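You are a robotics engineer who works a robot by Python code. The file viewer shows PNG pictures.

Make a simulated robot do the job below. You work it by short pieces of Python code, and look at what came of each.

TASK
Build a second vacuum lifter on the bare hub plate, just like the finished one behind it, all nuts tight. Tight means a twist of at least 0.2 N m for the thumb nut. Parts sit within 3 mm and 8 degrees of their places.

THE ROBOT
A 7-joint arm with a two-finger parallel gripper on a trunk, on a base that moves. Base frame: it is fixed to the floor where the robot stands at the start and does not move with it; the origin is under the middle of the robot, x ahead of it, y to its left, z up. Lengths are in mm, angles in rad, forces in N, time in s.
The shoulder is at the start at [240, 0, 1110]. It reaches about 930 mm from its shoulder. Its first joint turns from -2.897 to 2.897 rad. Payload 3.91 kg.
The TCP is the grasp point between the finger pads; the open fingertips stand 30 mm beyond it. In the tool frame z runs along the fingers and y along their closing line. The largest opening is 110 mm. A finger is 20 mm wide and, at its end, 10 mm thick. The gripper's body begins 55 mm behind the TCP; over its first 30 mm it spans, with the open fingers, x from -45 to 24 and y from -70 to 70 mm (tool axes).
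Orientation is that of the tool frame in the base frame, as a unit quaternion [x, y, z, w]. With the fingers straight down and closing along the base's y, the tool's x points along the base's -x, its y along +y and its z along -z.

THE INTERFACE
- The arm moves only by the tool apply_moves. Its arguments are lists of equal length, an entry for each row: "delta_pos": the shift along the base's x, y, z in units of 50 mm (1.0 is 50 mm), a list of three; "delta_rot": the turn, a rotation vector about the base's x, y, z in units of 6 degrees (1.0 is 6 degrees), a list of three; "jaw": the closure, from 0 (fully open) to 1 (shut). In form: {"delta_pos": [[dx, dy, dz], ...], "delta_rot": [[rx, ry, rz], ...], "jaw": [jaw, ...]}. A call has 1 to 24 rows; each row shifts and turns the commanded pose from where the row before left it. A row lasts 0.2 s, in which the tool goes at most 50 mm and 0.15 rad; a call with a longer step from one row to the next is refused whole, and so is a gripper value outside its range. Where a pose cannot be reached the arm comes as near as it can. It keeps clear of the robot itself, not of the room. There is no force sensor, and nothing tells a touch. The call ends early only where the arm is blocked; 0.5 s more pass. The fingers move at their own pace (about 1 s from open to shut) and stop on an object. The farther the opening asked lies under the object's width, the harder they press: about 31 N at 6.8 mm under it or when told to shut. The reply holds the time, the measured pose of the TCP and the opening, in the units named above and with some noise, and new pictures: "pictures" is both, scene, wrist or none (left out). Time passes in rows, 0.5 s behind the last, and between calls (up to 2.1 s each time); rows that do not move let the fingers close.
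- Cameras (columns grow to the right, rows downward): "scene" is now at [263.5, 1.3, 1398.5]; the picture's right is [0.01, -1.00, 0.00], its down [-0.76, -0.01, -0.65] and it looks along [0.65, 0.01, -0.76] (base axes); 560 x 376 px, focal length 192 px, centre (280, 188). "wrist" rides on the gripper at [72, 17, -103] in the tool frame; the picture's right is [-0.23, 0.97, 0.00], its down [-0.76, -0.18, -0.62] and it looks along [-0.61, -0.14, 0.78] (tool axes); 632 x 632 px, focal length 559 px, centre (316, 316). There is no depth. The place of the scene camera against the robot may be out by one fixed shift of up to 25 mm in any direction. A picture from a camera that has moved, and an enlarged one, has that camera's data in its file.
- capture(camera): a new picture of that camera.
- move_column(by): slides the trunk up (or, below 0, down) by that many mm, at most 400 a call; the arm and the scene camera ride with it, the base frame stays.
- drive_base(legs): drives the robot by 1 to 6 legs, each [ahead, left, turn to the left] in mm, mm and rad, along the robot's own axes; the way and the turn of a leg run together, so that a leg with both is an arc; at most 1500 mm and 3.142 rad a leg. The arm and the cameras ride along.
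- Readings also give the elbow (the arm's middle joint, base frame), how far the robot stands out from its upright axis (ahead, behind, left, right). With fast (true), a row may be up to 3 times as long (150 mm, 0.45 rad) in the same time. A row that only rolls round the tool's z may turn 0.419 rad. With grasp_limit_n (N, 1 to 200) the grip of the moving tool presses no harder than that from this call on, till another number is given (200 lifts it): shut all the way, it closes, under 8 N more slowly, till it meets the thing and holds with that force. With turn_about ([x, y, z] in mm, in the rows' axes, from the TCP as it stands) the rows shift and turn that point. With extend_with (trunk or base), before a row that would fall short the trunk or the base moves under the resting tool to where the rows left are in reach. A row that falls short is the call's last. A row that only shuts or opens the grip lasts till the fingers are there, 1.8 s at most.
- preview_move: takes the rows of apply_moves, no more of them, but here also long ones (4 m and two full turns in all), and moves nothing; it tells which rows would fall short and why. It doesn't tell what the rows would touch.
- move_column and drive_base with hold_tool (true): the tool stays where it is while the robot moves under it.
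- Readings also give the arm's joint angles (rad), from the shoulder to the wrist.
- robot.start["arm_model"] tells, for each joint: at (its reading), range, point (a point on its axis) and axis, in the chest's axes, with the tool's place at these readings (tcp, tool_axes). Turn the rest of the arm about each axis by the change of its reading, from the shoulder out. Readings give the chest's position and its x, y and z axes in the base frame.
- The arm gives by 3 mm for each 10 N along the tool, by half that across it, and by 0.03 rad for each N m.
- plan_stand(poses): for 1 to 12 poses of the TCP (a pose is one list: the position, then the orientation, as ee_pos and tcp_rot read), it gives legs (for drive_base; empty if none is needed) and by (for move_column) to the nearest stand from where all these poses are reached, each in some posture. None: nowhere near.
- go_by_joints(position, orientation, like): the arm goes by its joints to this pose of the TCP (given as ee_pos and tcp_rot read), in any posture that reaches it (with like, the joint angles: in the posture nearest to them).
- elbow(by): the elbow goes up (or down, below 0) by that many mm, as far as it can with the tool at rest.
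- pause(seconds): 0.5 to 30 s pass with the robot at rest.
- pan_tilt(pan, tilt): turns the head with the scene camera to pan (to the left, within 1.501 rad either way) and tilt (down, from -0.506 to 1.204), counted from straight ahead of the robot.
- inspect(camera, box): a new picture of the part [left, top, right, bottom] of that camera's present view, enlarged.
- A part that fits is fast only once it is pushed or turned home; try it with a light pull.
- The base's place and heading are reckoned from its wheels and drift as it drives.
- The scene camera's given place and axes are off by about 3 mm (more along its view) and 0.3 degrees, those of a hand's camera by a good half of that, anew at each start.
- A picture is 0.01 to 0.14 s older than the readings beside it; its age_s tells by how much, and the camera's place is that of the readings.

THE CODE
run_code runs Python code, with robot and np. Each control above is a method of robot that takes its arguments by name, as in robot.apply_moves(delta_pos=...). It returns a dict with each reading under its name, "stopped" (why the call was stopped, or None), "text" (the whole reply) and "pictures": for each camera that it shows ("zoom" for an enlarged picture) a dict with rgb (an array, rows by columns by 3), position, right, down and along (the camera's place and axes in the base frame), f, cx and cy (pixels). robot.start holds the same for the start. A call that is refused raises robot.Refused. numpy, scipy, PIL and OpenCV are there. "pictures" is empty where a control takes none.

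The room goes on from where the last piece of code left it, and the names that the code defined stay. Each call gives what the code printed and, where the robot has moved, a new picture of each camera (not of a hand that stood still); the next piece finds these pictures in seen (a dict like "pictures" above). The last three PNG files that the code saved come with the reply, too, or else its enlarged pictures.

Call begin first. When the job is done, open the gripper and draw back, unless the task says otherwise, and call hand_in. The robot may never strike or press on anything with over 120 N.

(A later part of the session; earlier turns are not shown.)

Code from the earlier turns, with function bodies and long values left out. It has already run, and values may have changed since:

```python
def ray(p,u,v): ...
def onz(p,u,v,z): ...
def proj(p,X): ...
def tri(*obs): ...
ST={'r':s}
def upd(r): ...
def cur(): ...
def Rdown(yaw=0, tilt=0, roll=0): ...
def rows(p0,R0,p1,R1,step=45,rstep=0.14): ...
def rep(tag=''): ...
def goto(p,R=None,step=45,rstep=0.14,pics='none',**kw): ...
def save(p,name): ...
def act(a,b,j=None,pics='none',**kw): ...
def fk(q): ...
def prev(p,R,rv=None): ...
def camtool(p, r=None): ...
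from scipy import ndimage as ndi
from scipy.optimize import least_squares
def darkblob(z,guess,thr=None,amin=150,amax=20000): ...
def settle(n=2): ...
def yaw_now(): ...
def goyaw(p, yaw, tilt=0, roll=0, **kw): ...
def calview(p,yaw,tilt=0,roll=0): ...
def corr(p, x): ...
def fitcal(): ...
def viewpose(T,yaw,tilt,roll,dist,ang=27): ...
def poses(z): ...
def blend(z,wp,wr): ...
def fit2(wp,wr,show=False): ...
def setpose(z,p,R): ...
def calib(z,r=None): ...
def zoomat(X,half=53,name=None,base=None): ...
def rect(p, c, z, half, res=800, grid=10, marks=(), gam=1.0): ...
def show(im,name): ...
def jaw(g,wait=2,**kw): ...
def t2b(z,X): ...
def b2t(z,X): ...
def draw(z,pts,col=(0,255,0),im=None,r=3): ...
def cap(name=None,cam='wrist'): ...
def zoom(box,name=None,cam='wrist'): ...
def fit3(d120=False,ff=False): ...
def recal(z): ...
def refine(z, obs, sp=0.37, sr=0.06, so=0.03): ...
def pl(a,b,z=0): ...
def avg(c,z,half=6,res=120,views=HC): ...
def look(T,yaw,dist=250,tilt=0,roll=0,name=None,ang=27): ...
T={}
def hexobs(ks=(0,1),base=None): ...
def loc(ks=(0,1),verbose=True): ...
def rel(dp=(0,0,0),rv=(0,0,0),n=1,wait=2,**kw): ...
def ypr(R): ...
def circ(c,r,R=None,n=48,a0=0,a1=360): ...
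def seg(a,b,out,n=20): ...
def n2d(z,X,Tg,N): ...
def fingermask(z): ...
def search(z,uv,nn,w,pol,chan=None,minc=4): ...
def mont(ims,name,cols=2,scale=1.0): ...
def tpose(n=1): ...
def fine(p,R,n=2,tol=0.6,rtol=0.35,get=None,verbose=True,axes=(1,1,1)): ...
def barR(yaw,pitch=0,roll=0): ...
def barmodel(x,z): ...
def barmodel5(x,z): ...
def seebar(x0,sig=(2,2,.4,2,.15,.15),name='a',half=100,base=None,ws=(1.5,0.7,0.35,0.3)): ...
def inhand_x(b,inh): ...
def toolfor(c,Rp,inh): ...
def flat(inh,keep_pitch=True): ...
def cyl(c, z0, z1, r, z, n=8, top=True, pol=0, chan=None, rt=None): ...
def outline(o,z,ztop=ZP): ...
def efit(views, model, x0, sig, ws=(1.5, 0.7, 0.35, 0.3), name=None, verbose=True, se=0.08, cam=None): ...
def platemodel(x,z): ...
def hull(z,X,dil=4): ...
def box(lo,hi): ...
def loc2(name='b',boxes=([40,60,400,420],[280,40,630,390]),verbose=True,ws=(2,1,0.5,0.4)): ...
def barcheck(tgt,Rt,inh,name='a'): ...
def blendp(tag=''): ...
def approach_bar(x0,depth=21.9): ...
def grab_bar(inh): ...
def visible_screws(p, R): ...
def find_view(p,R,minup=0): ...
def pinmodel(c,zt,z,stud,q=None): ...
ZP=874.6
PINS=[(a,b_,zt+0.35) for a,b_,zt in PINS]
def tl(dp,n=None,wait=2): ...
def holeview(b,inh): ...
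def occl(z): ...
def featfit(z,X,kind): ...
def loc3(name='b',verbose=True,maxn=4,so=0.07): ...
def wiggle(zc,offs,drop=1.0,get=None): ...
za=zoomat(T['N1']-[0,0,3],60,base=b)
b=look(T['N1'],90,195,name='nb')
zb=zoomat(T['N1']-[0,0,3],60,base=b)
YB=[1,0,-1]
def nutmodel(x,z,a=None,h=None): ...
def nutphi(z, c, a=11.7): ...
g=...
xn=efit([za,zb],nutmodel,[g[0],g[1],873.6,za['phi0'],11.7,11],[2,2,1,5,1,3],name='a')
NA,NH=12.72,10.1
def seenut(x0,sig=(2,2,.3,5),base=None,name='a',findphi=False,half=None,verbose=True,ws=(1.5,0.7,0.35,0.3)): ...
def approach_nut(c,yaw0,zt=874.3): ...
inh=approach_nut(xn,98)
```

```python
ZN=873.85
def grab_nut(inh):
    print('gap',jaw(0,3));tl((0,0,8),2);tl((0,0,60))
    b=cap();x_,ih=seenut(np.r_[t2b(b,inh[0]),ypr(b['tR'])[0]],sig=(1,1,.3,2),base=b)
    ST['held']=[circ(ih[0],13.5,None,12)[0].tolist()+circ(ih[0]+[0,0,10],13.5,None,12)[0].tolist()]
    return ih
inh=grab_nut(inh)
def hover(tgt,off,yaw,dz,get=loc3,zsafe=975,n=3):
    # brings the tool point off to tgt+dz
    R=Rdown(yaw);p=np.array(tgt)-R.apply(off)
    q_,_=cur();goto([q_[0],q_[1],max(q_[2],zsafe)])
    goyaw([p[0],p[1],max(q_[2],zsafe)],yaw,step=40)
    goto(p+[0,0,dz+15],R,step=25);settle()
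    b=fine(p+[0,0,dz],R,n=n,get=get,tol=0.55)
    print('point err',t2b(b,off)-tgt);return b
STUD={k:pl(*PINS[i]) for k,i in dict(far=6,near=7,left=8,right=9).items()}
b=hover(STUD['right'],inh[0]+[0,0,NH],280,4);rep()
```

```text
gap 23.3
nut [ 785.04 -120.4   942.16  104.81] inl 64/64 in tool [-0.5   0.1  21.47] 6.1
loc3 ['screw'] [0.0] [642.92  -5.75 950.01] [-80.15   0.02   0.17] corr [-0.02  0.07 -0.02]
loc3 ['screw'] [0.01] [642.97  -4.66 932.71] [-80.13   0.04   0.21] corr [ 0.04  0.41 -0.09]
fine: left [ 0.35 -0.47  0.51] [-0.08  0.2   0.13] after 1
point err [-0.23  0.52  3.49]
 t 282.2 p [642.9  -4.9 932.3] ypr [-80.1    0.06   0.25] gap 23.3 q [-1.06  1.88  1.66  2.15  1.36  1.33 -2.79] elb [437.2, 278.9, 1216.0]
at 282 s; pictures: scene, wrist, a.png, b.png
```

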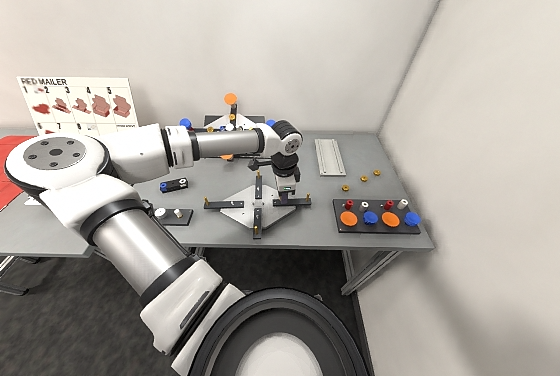

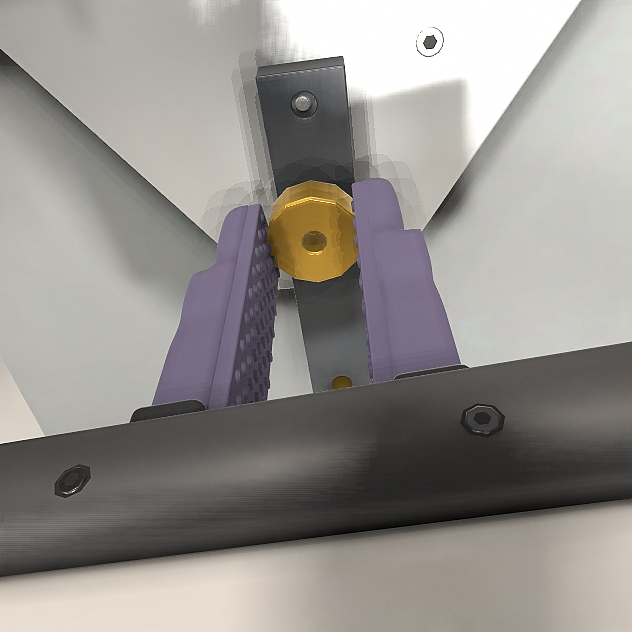

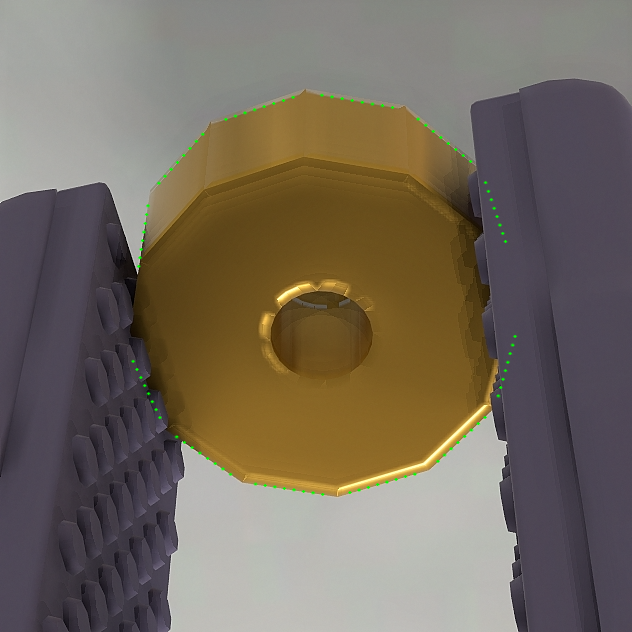

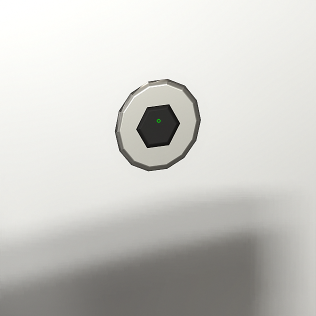

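```python
for dz in (-3,-2,-1,-1):
    tl((0,0,dz),1);b=loc3(verbose=False);print(dz,b['tp'],ypr(b['tR']),t2b(b,inh[0]+[0,0,NH])-STUD['right'])
z=zoomat(t2b(b,inh[0]),70,base=b);show(z['rgb'],'a')
```

```text
-3 [643.16  -4.69 929.51] [-80.14  -0.03   0.22] [-0.04  0.45  0.28]
-2 [643.05  -4.63 928.46] [-80.1   -0.     0.28] [-0.12  0.54 -0.76]
-1 [643.13  -4.7  927.02] [-80.13  -0.04   0.2 ] [-0.08  0.43 -2.2 ]
-1 [642.76  -4.72 925.85] [-80.22  -0.1    0.22] [-0.43  0.39 -3.37]
at 285 s; pictures: scene, wrist, b.png, a.png
```

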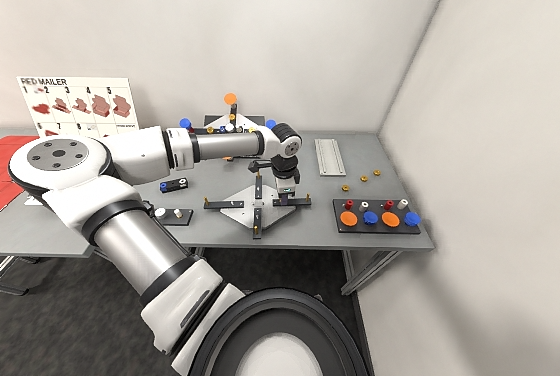

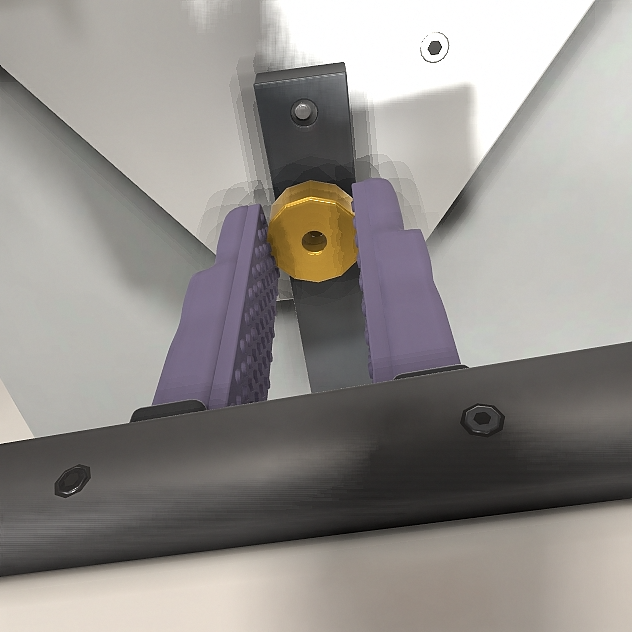

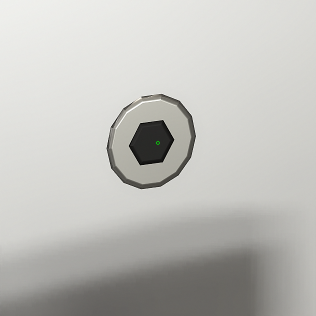

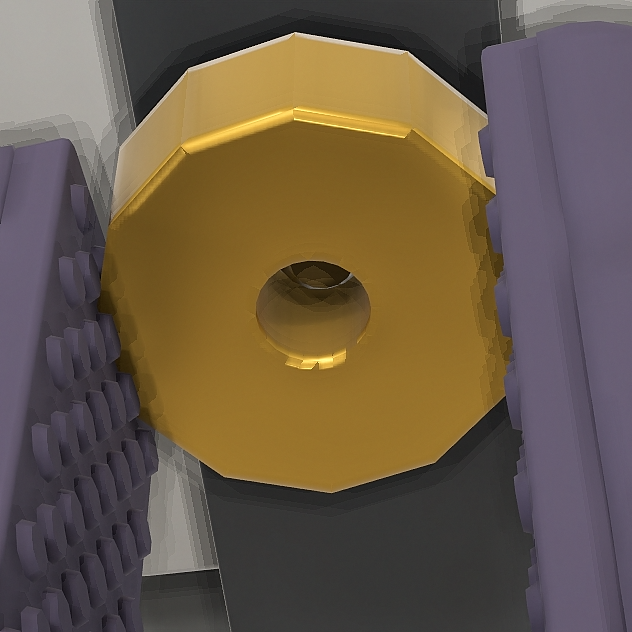

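```python
for dz in (-1,-1,-1):
    tl((0,0,dz),1);b=loc3(verbose=False);print(dz,b['tp'],ypr(b['tR']),t2b(b,inh[0]+[0,0,NH])-STUD['right'])
z=zoomat(t2b(b,inh[0]),70,base=b);show(z['rgb'],'a')
```

```text
-1 [643.02  -4.71 924.96] [-80.2   -0.21   0.23] [-0.16  0.33 -4.26]
-1 [643.09  -4.98 924.06] [-80.2   -0.25   0.23] [-0.08  0.05 -5.16]
-1 [643.09  -4.97 924.08] [-80.19  -0.25   0.24] [-0.08  0.06 -5.14]
at 287 s; pictures: scene, wrist, b.png, a.png
```

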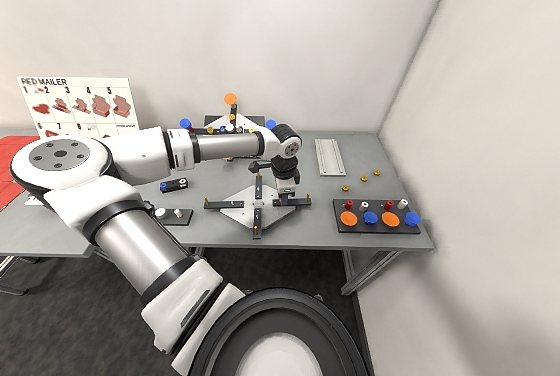

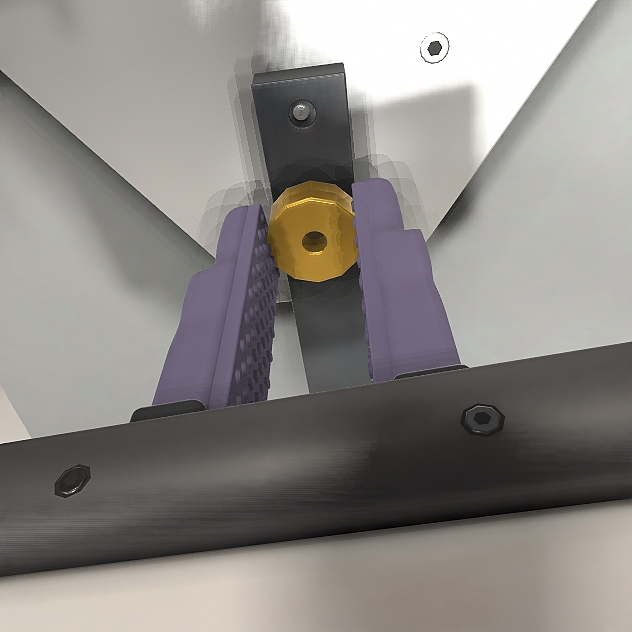

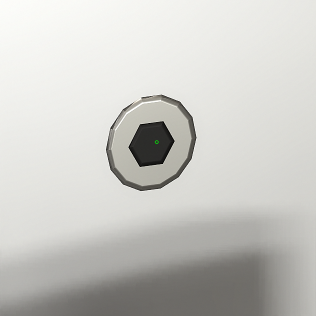

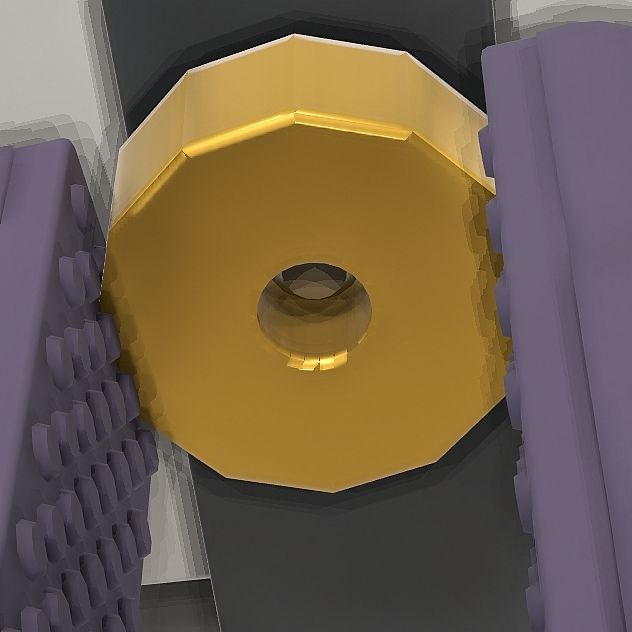

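```python
def spin(deg,rate=20,wait=2,**kw):
    n=int(np.ceil(abs(deg)/rate))
    out=act([[0,0,0]]*(n+wait),[[0,0,deg/n/6]]*n+[[0,0,0]]*wait,**kw);ST['yaw']+=deg
    return out
def nutnow(inh,name='a',base=None,verbose=True,sig=(1,1,.5,4)):
    b=base or cap();return seenut(np.r_[t2b(b,inh[0]),ypr(b['tR'])[0]+inh[1]],sig=sig,base=b,name=name,verbose=verbose)
tl((0,0,-1),1)
for i in range(3):
    spin(-100,12);b=loc3(verbose=False);print(ST['yaw'],b['tp'],ypr(b['tR']),'gap',b['gap'],b['nobs']);_,ih=nutnow(inh,base=b)
rep()
```

```text
180 [643.73  -5.1  923.62] [179.94   0.29   0.41] gap 23.3 1
nut [643.34  -5.36 902.14 186.09] inl 0/0 in tool [-0.5   0.1  21.47] 6.1
80 [642.87  -6.87 923.8 ] [79.69  0.21 -0.12] gap 23.3 0
nut [642.89  -6.45 902.32  85.84] inl 0/0 in tool [-0.5   0.1  21.47] 6.1
-20 [642.84  -5.41 923.19] [-20.17   0.21  -0.17] gap 23.3 1
nut [643.24  -5.52 901.72 -14.02] inl 0/0 in tool [-0.5   0.1  21.47] 6.1
 t 294.7 p [641.7  -5.5 922.4] ypr [-20.15   0.21  -0.15] gap 23.3 q [-1.06  1.65  1.55  2.15  1.49  1.54  2.41] elb [444.3, 298.2, 1133.3]
at 295 s; pictures: scene, wrist, b.png, a.png
```

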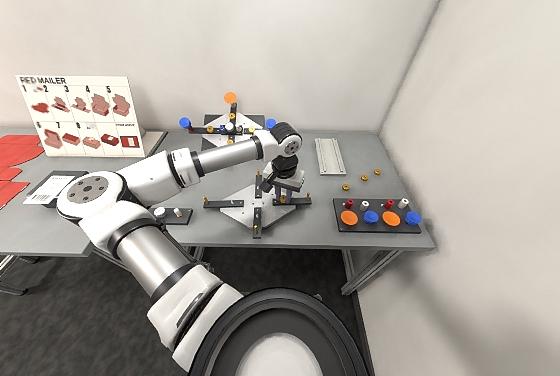

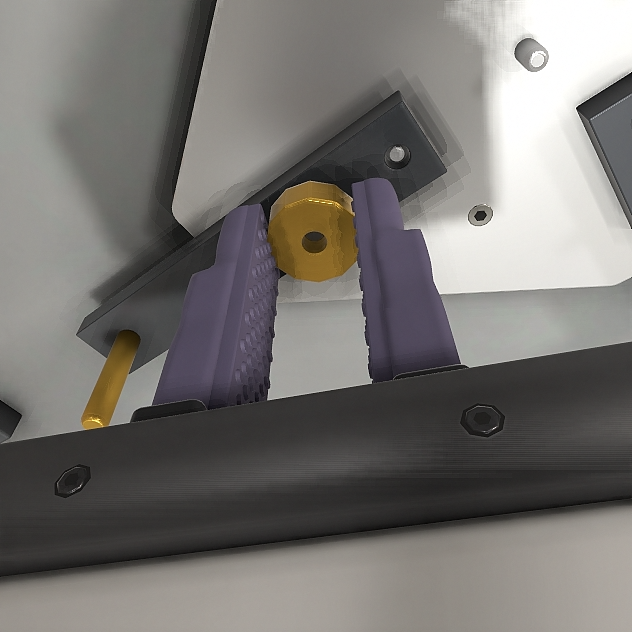

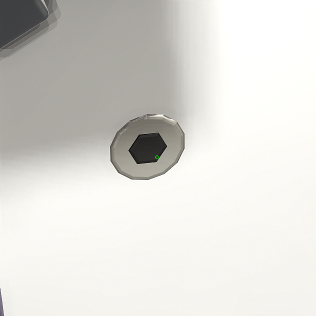

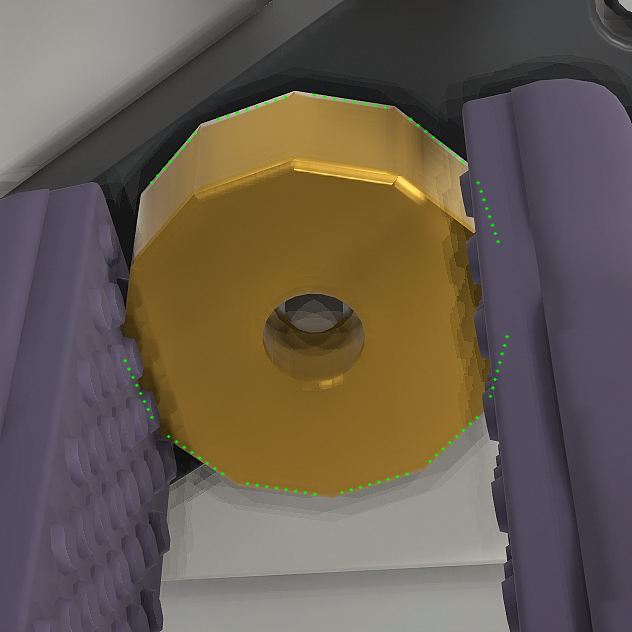

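```python
_seenut=seenut
def seenut(*a,**k):
    h=ST['held'];ST['held']=[]
    try: return _seenut(*a,**k)
    finally: ST['held']=h
ZBAR=ZP+10
def nutpose(key,name='a',verbose=False,zg=None):
    # nut on its stud: x,y known; fit the tool-relative place
    b=loc3(verbose=False,name=None)
    zg=ST['nz'] if zg is None else zg
    x,ih=seenut([STUD[key][0],STUD[key][1],zg,0],sig=(1,1,.6,6),base=b,findphi=True,name=name,verbose=verbose)
    return b,x,ih
def stroke(key,y_hi=280,arc=300,force=15):
    jaw(36,1)
    spin(y_hi-ST['yaw'],22)
    b,x,ih=nutpose(key)
    # height from the sight line to the known axis
    v=x[:3]-b['position'];hd=v[:2]/np.linalg.norm(v[:2]);zl=x[2]+((STUD[key][:2]-x[:2])@hd)*v[2]/np.linalg.norm(v[:2])
    ST['nz']=0.5*(zl+x[2])
    zt=max(ST['nz']+21.6,ZBAR+32.4)
    e=np.r_[STUD[key][:2],zt]-t2b(b,[0,0,22])-[0,0,22]
    mv=np.where(abs(e)>0.6,np.round(e),0)
    if mv.any(): tl(mv,1,1)
    print('nut top %.2f (scale %.2f, sight %.2f) left %.2f phi %.1f'%(ST['nz'],x[2],zl,ST['nz']-NH-ZBAR,x[3]),'tool err',e,'n',b['nobs'],end=' ')
    if ST['nz']-NH-ZBAR<arc/360+0.9: print();return False
    g=jaw(0,3,grasp_limit_n=force)
    spin(-arc/2,22,0);tl((0,0,-1),1,0);spin(-arc/2,22);ST['nz']-=arc/360
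    print('gap',g,ST['r']['finger_gap'],'yaw',ypr(cur()[1]))
    return True
ST['nz']=901.7
tl((0,0,1),1)
for i in range(3):
    if not stroke('right'): break
rep()
```

```text
nut top 901.58 (scale 901.49, sight 901.68) left 6.88 phi 17.4 tool err [ 0.69 -1.74  0.47] n 1 gap 25.1 25.1 yaw [-20.15  -0.09   0.13]
nut top 900.48 (scale 900.30, sight 900.67) left 5.78 phi 16.8 tool err [-0.85  0.31  1.04] n 1 gap 25.0 23.4 yaw [-20.15  -0.47  -0.03]
nut top 900.08 (scale 900.00, sight 900.15) left 5.38 phi 2.3 tool err [ 0.75  0.34 -0.31] n 1 gap 25.0 25.0 yaw [-20.04   0.11  -0.02]
 t 327.7 p [642.8  -7.  921.1] ypr [-20.04   0.11  -0.02] gap 25.0 q [-1.06  1.61  1.54  2.15  1.52  1.58  2.4 ] elb [447.8, 295.1, 1120.2]
at 328 s; pictures: scene, wrist, a.png
```

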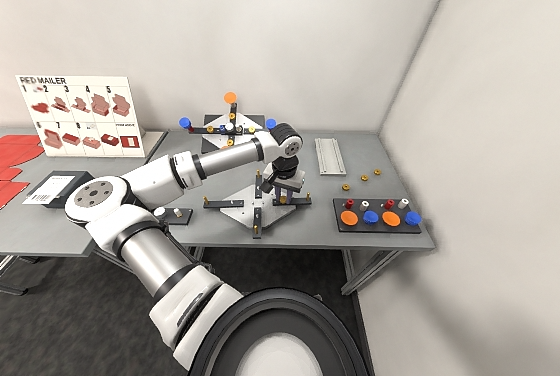

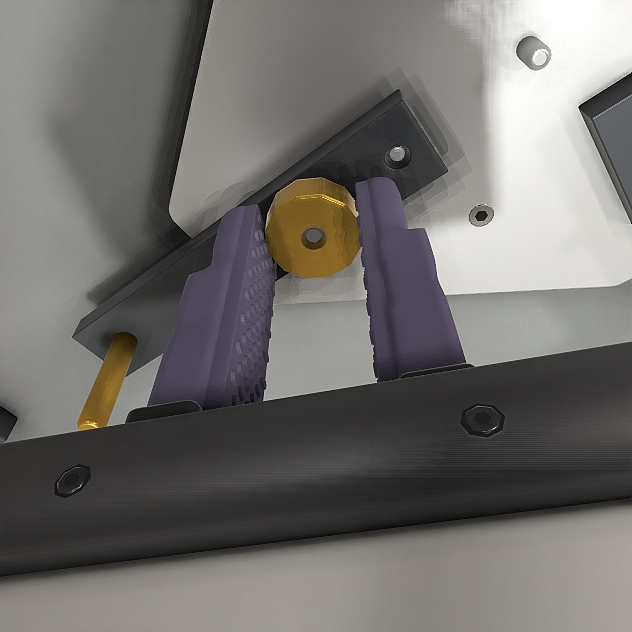

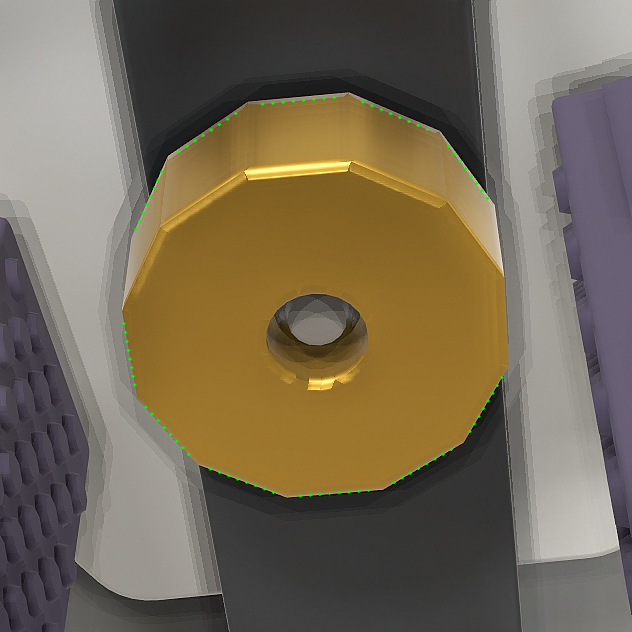

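```python
for i in range(6):
    if not stroke('right'): break
rep()
```

```text
screw 1 rejected (np.float64(4.077523250368107), array([318.02, 294.54]), 4962) 8397.266009888977
nut top 899.07 (scale 899.10, sight 899.05) left 4.37 phi 2.2 tool err [-0.44  0.41  0.36] n 0 gap 24.8 23.7 yaw [-19.7    0.21  -0.15]
nut top 898.02 (scale 898.06, sight 897.99) left 3.32 phi 18.8 tool err [-0.64  0.51  0.68] n 1 gap 25.0 25.1 yaw [-20.28   0.11  -0.02]
nut top 898.65 (scale 898.94, sight 898.37) left 3.95 phi 3.9 tool err [0.53 0.52 0.85] n 1 gap 23.4 23.7 yaw [-19.7    0.25   0.07]
nut top 897.93 (scale 897.71, sight 898.14) left 3.23 phi 4.1 tool err [0.66 1.05 0.63] n 1 gap 25.2 23.4 yaw [-20.28  -0.02  -0.11]
nut top 898.56 (scale 898.50, sight 898.62) left 3.86 phi 1.0 tool err [-0.39 -0.55  0.32] n 1 gap 25.1 23.9 yaw [-20.39   0.04   0.23]
nut top 898.25 (scale 898.18, sight 898.32) left 3.55 phi 28.5 tool err [-0.7  -0.42  1.33] n 1 gap 24.7 24.2 yaw [-20.28   0.     0.  ]
 t 392.9 p [643.2  -5.2 918.7] ypr [-20.28   0.     0.  ] gap 24.2 q [-1.06  1.64  1.57  2.15  1.52  1.53  2.4 ] elb [443.2, 295.2, 1135.3]
at 393 s; pictures: scene, wrist, a.png
```

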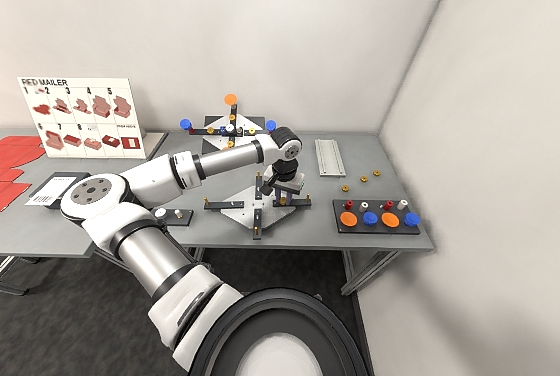

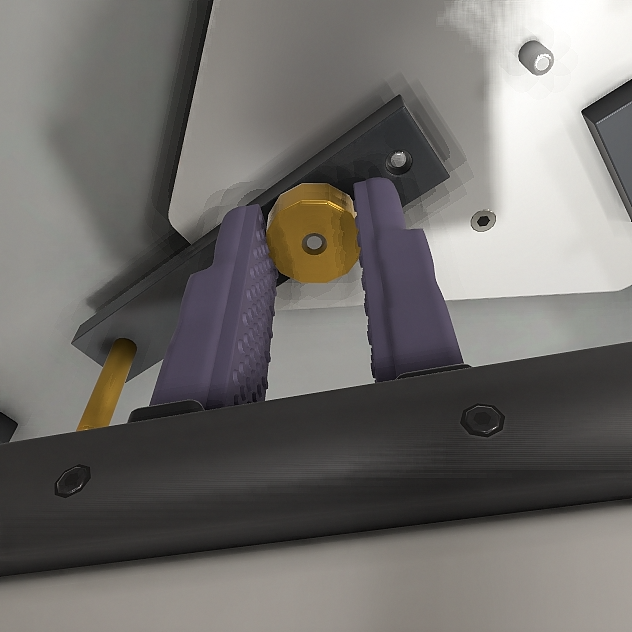

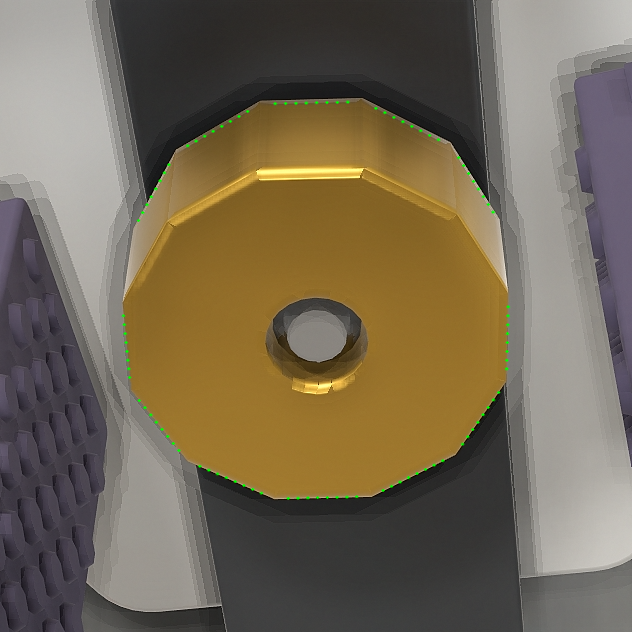

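```python
jaw(40,1,grasp_limit_n=200);ST['held']=[];tl((0,0,50))
def side(Tp,yaw,tilt,dist=190,name=None,half=60,ang=27):
    p=viewpose(Tp,yaw,tilt,0,dist,ang);print('view from',p)
    goyaw(p,yaw,tilt,step=30);settle(3);b=cap(name);return zoomat(Tp,half,base=b)
Tn=np.r_[STUD['right'][:2],890]
print(viewpose(Tn,0,-40,0,240))
goyaw([600,-10,1000],0)
z=side(Tn,0,-40,240);rep();show(z['rgb'],'a')
```

```text
[545.52   5.98 950.49]
view from [545.52   5.98 950.49]
!! out of reach, approached as far as the arm can: row 3 (row 3: joint 4 at its end (1 is at the shoulder); short by 9.0 mm and 0.087 rad)
 t 398.3 p [573.8  -1.3 976.1] ypr [  0.34 -19.34   0.06] gap 40.4 q [-1.29  1.74  1.4   2.56  1.66  1.44  1.83] elb [370.8, 328.0, 1176.7]
at 398 s; pictures: scene, wrist, a.png
```

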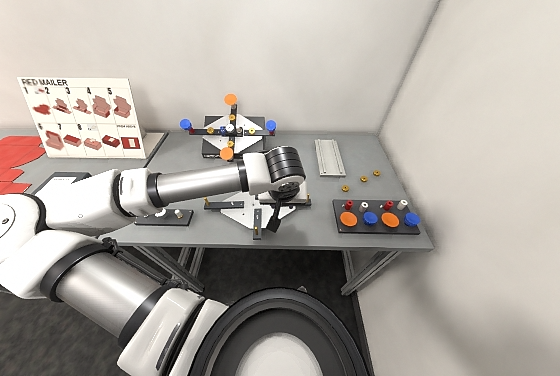

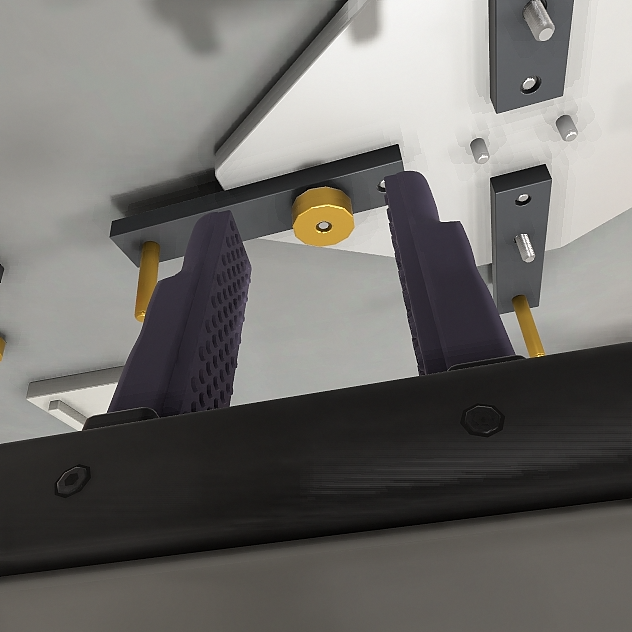

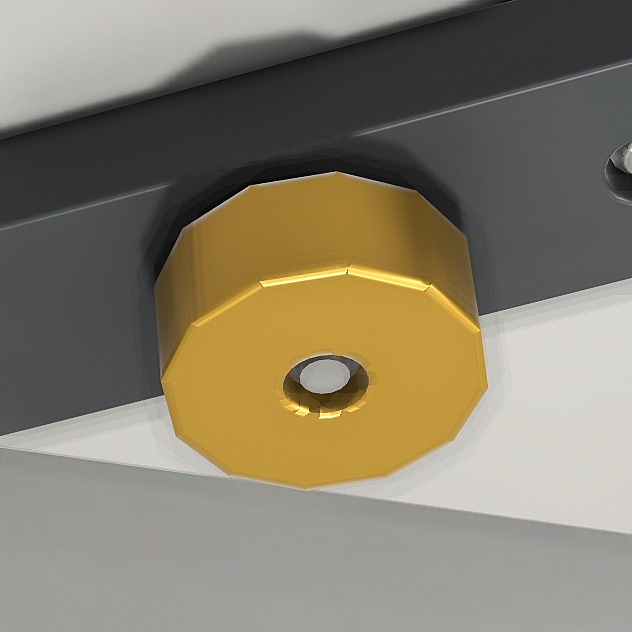

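```python
goyaw([660,-40,1010],0);goyaw([700,-80,1010],135)
z=side(Tn,135,-45,230,ang=30);rep();show(z['rgb'],'a')
```

```text
view from [704.62 -81.44 927.18]
 t 405.5 p [703.9 -79.9 927.8] ypr [134.92 -44.73  -0.15] gap 40.4 q [-0.29  1.87  2.05  1.4   1.05  1.95 -0.16] elb [584.1, 70.4, 1198.7]
at 406 s; pictures: scene, wrist, a.png
```

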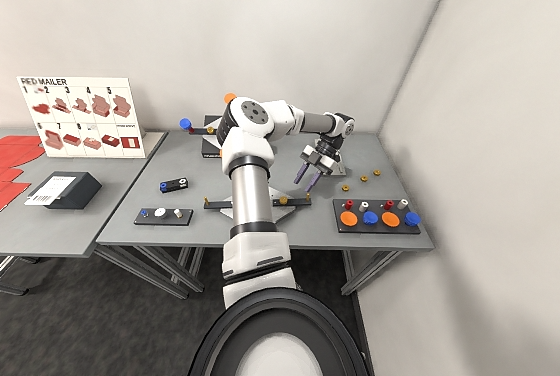

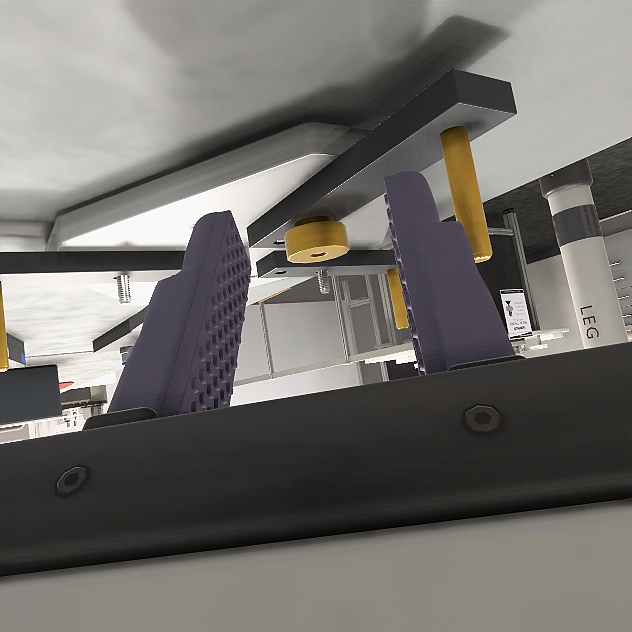

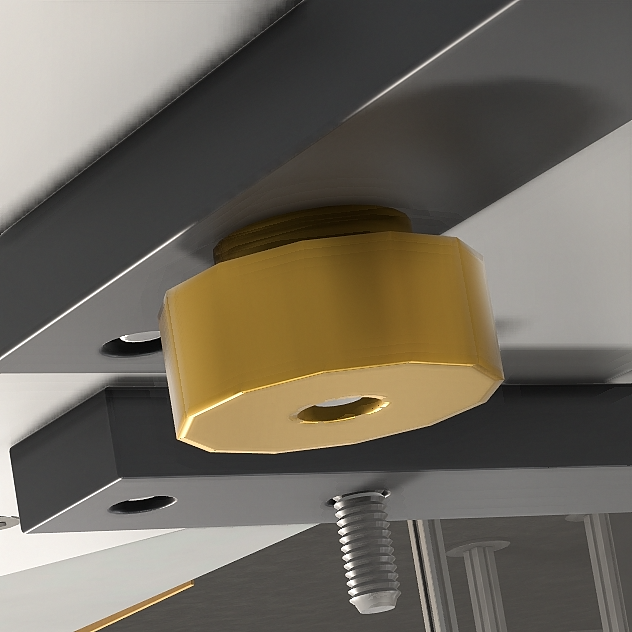

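```python
goyaw([700,-80,1000],135,step=30)
ST['nz']=898.5
def over_nut(key,yaw,zt=918.3):
    c=STUD[key];q_,_=cur();jaw(38,0)
    if np.linalg.norm(q_[:2]-c[:2])>5:
        goto([q_[0],q_[1],max(q_[2],975)]);goyaw([c[0],c[1],max(q_[2],975)],yaw)
    goyaw([c[0],c[1],zt+12],yaw,step=25);settle()
    def get():
        b,x,ih=nutpose(key);ST['nx']=x
        return setpose(b,b['tp']+np.r_[c[:2]-x[:2],0]*0.5,b['tR'])
    return fine([c[0]-0.3,c[1],zt],Rdown(yaw),n=3,get=get)
b=over_nut('right',280)
y0=ypr(cap()['tR'])[0];print('free yaw',y0,ST['nx'])
print('gap',jaw(0,4,grasp_limit_n=200))
def nutphi_now(key):
    b=cap();ST['held']=[]
    x,ih=seenut([STUD[key][0],STUD[key][1],ST['nz'],ST['phi']],sig=(1,1,.6,10),base=b,verbose=False,ws=(1.0,0.5,0.3));ST['phi']=x[3]
    return b,x
ST['phi']=ST['nx'][3];cum=0
for d in [0,-1,-1,-1,-1,-1,-1]:
    if d: spin(d,wait=3)
    cum+=d;b,x=nutphi_now('right');lag=(ypr(b['tR'])[0]-y0-cum+180)%360-180
    print(cum,'lag %.2f -> %.2f Nm'%(lag,np.radians(lag)/0.03),'nut phi %.1f'%x[3],'gap',b['gap'],ST['inl'])
```

```text
fine: left [-0.06  0.51  0.52] [0.34 0.28 0.12] after 1
free yaw -80.15345364858348 [643.47  -5.74 898.48  -3.97]
gap 24.0
0 lag 0.03 -> 0.02 Nm nut phi -4.4 gap 24.0 49
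-1 lag 0.21 -> 0.12 Nm nut phi -5.0 gap 24.0 59
-2 lag 0.48 -> 0.28 Nm nut phi -5.5 gap 24.0 54
-3 lag 0.67 -> 0.39 Nm nut phi -6.5 gap 24.0 59
-4 lag 0.34 -> 0.20 Nm nut phi -7.6 gap 24.0 55
-5 lag 0.60 -> 0.35 Nm nut phi -8.4 gap 24.0 55
-6 lag 0.60 -> 0.35 Nm nut phi -9.5 gap 24.0 55
at 422 s; pictures: scene, wrist, a.png
```

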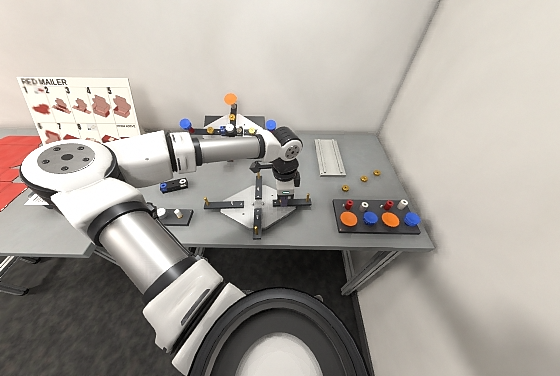

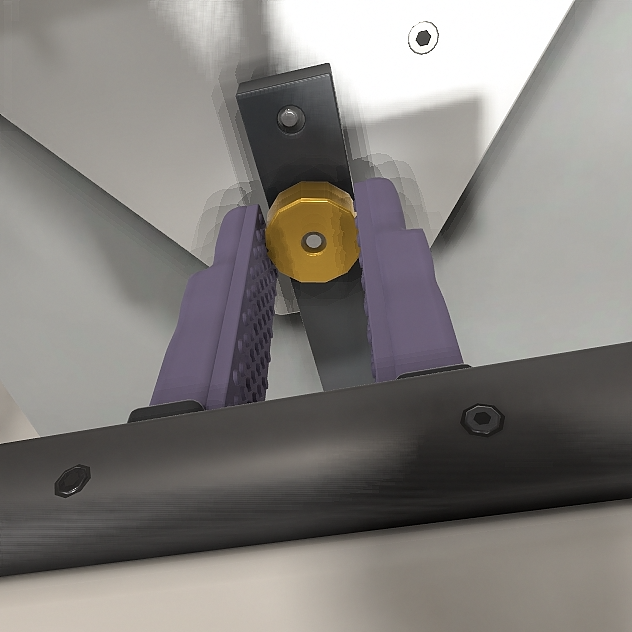

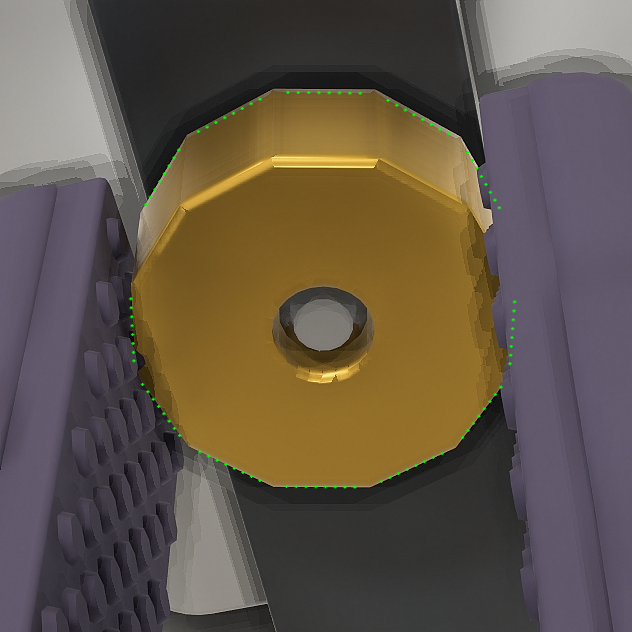

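```python
for d in [-3]*12:
    spin(d,wait=3);cum+=d;ST['phi']+=d*0.6;b,x=nutphi_now('right');lag=(ypr(b['tR'])[0]-y0-cum+180)%360-180
    print(cum,'lag %.2f -> %.2f Nm'%(lag,np.radians(lag)/0.03),'nut phi %.1f'%x[3],'gap',b['gap'],ST['inl'])
    if np.radians(lag)/0.03>0.55: break
```

```text
-9 lag 0.49 -> 0.28 Nm nut phi -12.5 gap 24.0 55
-12 lag 0.76 -> 0.45 Nm nut phi -15.2 gap 24.0 55
-15 lag 0.61 -> 0.35 Nm nut phi -18.3 gap 24.0 55
-18 lag 0.65 -> 0.38 Nm nut phi -21.2 gap 24.0 55
-21 lag 0.47 -> 0.28 Nm nut phi -24.5 gap 24.0 55
-24 lag 0.72 -> 0.42 Nm nut phi -26.6 gap 24.1 55
-27 lag 0.67 -> 0.39 Nm nut phi -27.6 gap 24.1 55
-30 lag 0.53 -> 0.31 Nm nut phi -28.1 gap 24.7 57
-33 lag 0.70 -> 0.41 Nm nut phi -28.7 gap 24.8 59
-36 lag 0.37 -> 0.22 Nm nut phi -29.3 gap 24.8 59
-39 lag 0.61 -> 0.36 Nm nut phi -29.6 gap 24.9 59
-42 lag 0.24 -> 0.14 Nm nut phi -30.0 gap 24.9 58
at 433 s; pictures: scene, wrist, a.png
```

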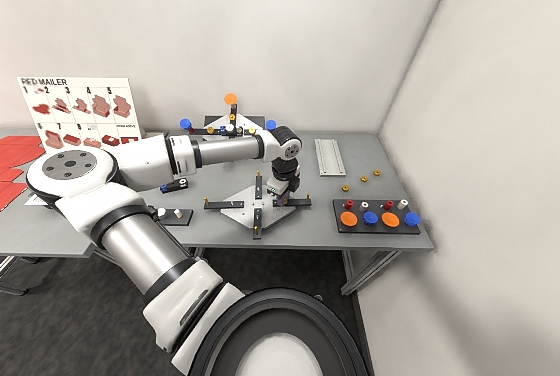

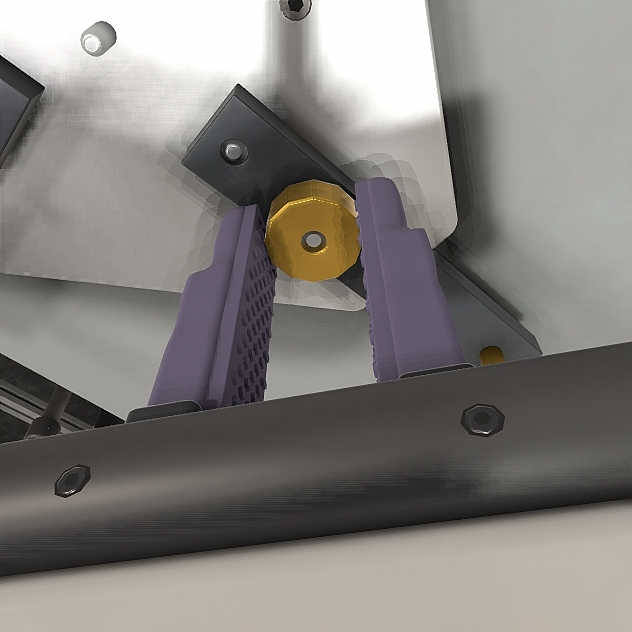

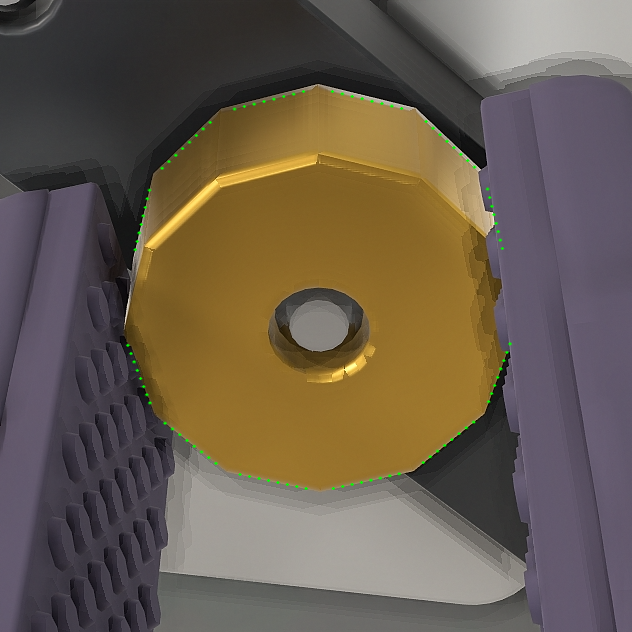

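```python
for d in [-4]*14:
    spin(d,wait=2);cum+=d;b,x=nutphi_now('right');lag=(ypr(b['tR'])[0]-y0-cum+180)%360-180
    print(cum,'lag %.2f -> %.2f Nm'%(lag,np.radians(lag)/0.03),'nut phi %.1f'%x[3],'gap',b['gap'],ST['inl'])
jaw(38,3);b,x=nutphi_now('right');lag=(ypr(b['tR'])[0]-y0-cum+180)%360-180;print('released lag',lag,x)
```

```text
-46 lag 0.19 -> 0.11 Nm nut phi -30.3 gap 24.8 56
-50 lag 0.04 -> 0.02 Nm nut phi -30.2 gap 24.3 56
-54 lag 0.21 -> 0.12 Nm nut phi -30.1 gap 24.2 55
-58 lag -0.15 -> -0.08 Nm nut phi -29.8 gap 23.5 54
-62 lag 0.59 -> 0.35 Nm nut phi -29.9 gap 23.4 55
-66 lag 0.80 -> 0.46 Nm nut phi -31.7 gap 23.2 53
-70 lag 0.46 -> 0.27 Nm nut phi -35.7 gap 23.2 54
-74 lag 0.64 -> 0.37 Nm nut phi -39.5 gap 23.2 56
-78 lag 0.89 -> 0.52 Nm nut phi -43.1 gap 23.2 56
-82 lag 0.78 -> 0.45 Nm nut phi -47.1 gap 23.2 57
-86 lag 0.65 -> 0.38 Nm nut phi -51.1 gap 23.2 58
-90 lag 0.98 -> 0.57 Nm nut phi -54.6 gap 23.2 58
-94 lag 0.95 -> 0.55 Nm nut phi -58.3 gap 23.3 60
-98 lag 0.97 -> 0.56 Nm nut phi -61.8 gap 23.3 59
released lag 0.31021553081546926 [643.9   -6.31 898.62 -62.09]
at 445 s; pictures: scene, wrist, a.png
```

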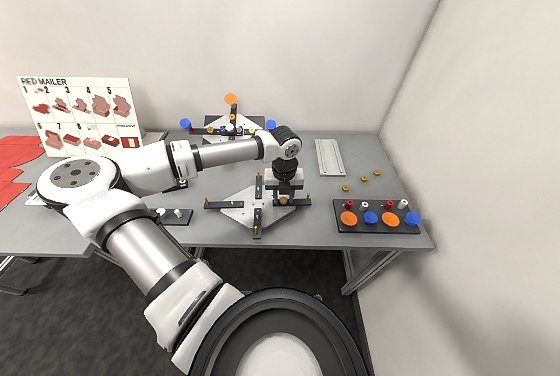

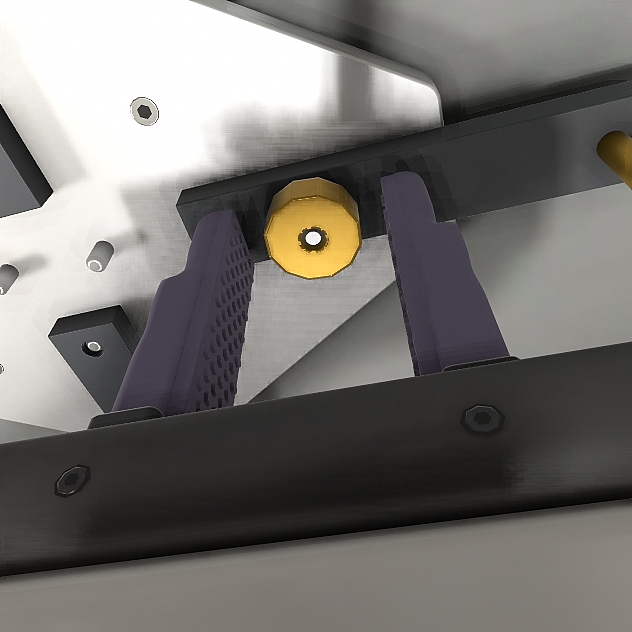

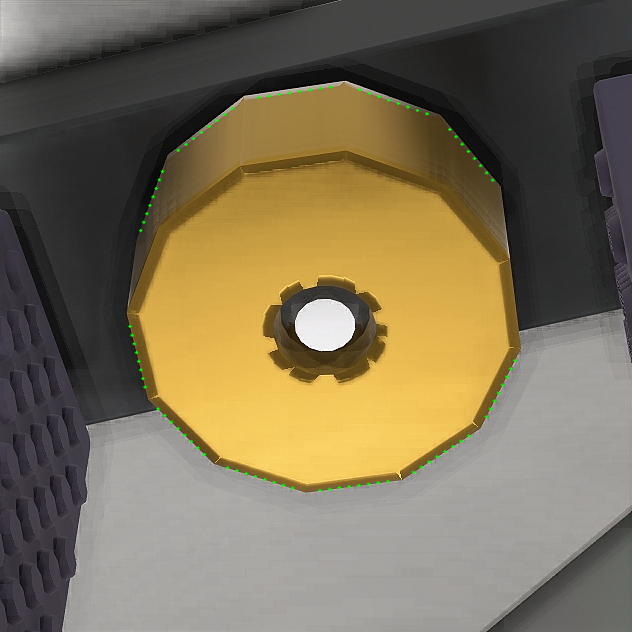

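```python
def yawnow(): return ypr(cap()['tR'])[0]
def tighten(key,step=5,maxdeg=150,stop=0.6):
    y0=yawnow();g=jaw(0,4,grasp_limit_n=200);cum=0;b,x=nutphi_now(key);ph0=x[3];log=[];last=x[3];rate=1;gmin=g
    print('gap',g,'phi',x[3])
    while cum>-maxdeg:
        spin(-step,wait=2);cum-=step;ST['phi']=last-step*0.6;b,x=nutphi_now(key)
        lag=(ypr(b['tR'])[0]-y0-cum+180)%360-180;adv=last-x[3];last=x[3]
        log.append((cum,round(lag,2),round(adv,1),b['gap']))
        if len(log)>1 and log[-1][2]<0.5*step and log[-1][3]>log[-2][3] and min(l[3] for l in log)<23.8 and log[-1][3]>min(l[3] for l in log)+0.3: print('stall on flats');break
        if len(log)>2 and np.mean([l[1] for l in log[-3:]])>np.degrees(stop*0.03): print('torque reached');break
    print(' '.join('(%d %.2f %.1f %.1f)'%l for l in log))
    y1=yawnow();jaw(38,3);y2=yawnow();b,x=nutphi_now(key)
    print('turned %.1f; release %.2f deg -> %.2f Nm; nut'%(ph0-x[3],y1-y2,np.radians(y1-y2)/0.03),x)
tighten('right')
```

```text
gap 23.4 phi -62.198643232701826
stall on flats
(-5 0.83 4.3 23.4) (-10 0.63 0.8 24.1)
turned 5.2; release 0.62 deg -> 0.36 Nm; nut [643.6   -6.4  898.34 -67.42]
at 449 s; pictures: scene, wrist, a.png
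```

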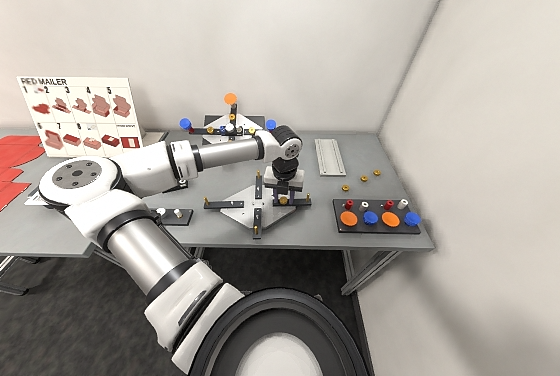

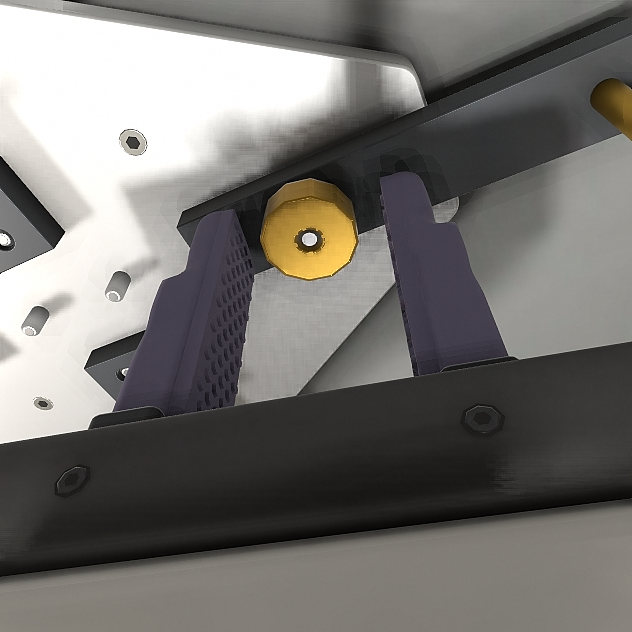

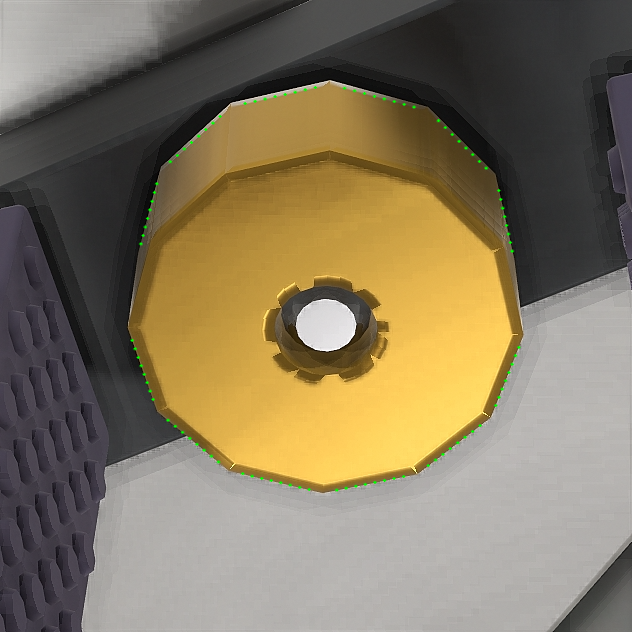

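```python
tl((0,0,55));goyaw([715,-215,990],90);settle();b=cap()
def yellow(b,z=873.9,amin=400):
    im=b['rgb'].astype(int);m=ndi.binary_opening((im[...,0]-im[...,2]>55)&(im[...,1]-im[...,2]>35)&(im[...,1]>0.62*im[...,0]),iterations=2)
    lab,n=ndi.label(ndi.binary_fill_holes(m));out=[]
    for i in range(1,n+1):
        ys,xs=np.nonzero(lab==i)
        if len(xs)>amin: out.append((onz(b,xs.mean()+.5,ys.mean()+.5,z-5),len(xs)))
    return out
print(yellow(b))
z=zoom([295,130,405,215],cam='scene');show(z['rgb'],'b')
```

```text
[(array([ 721.48, -233.77,  868.9 ]), 3877)]
at 454 s; pictures: scene, wrist, b.png
```

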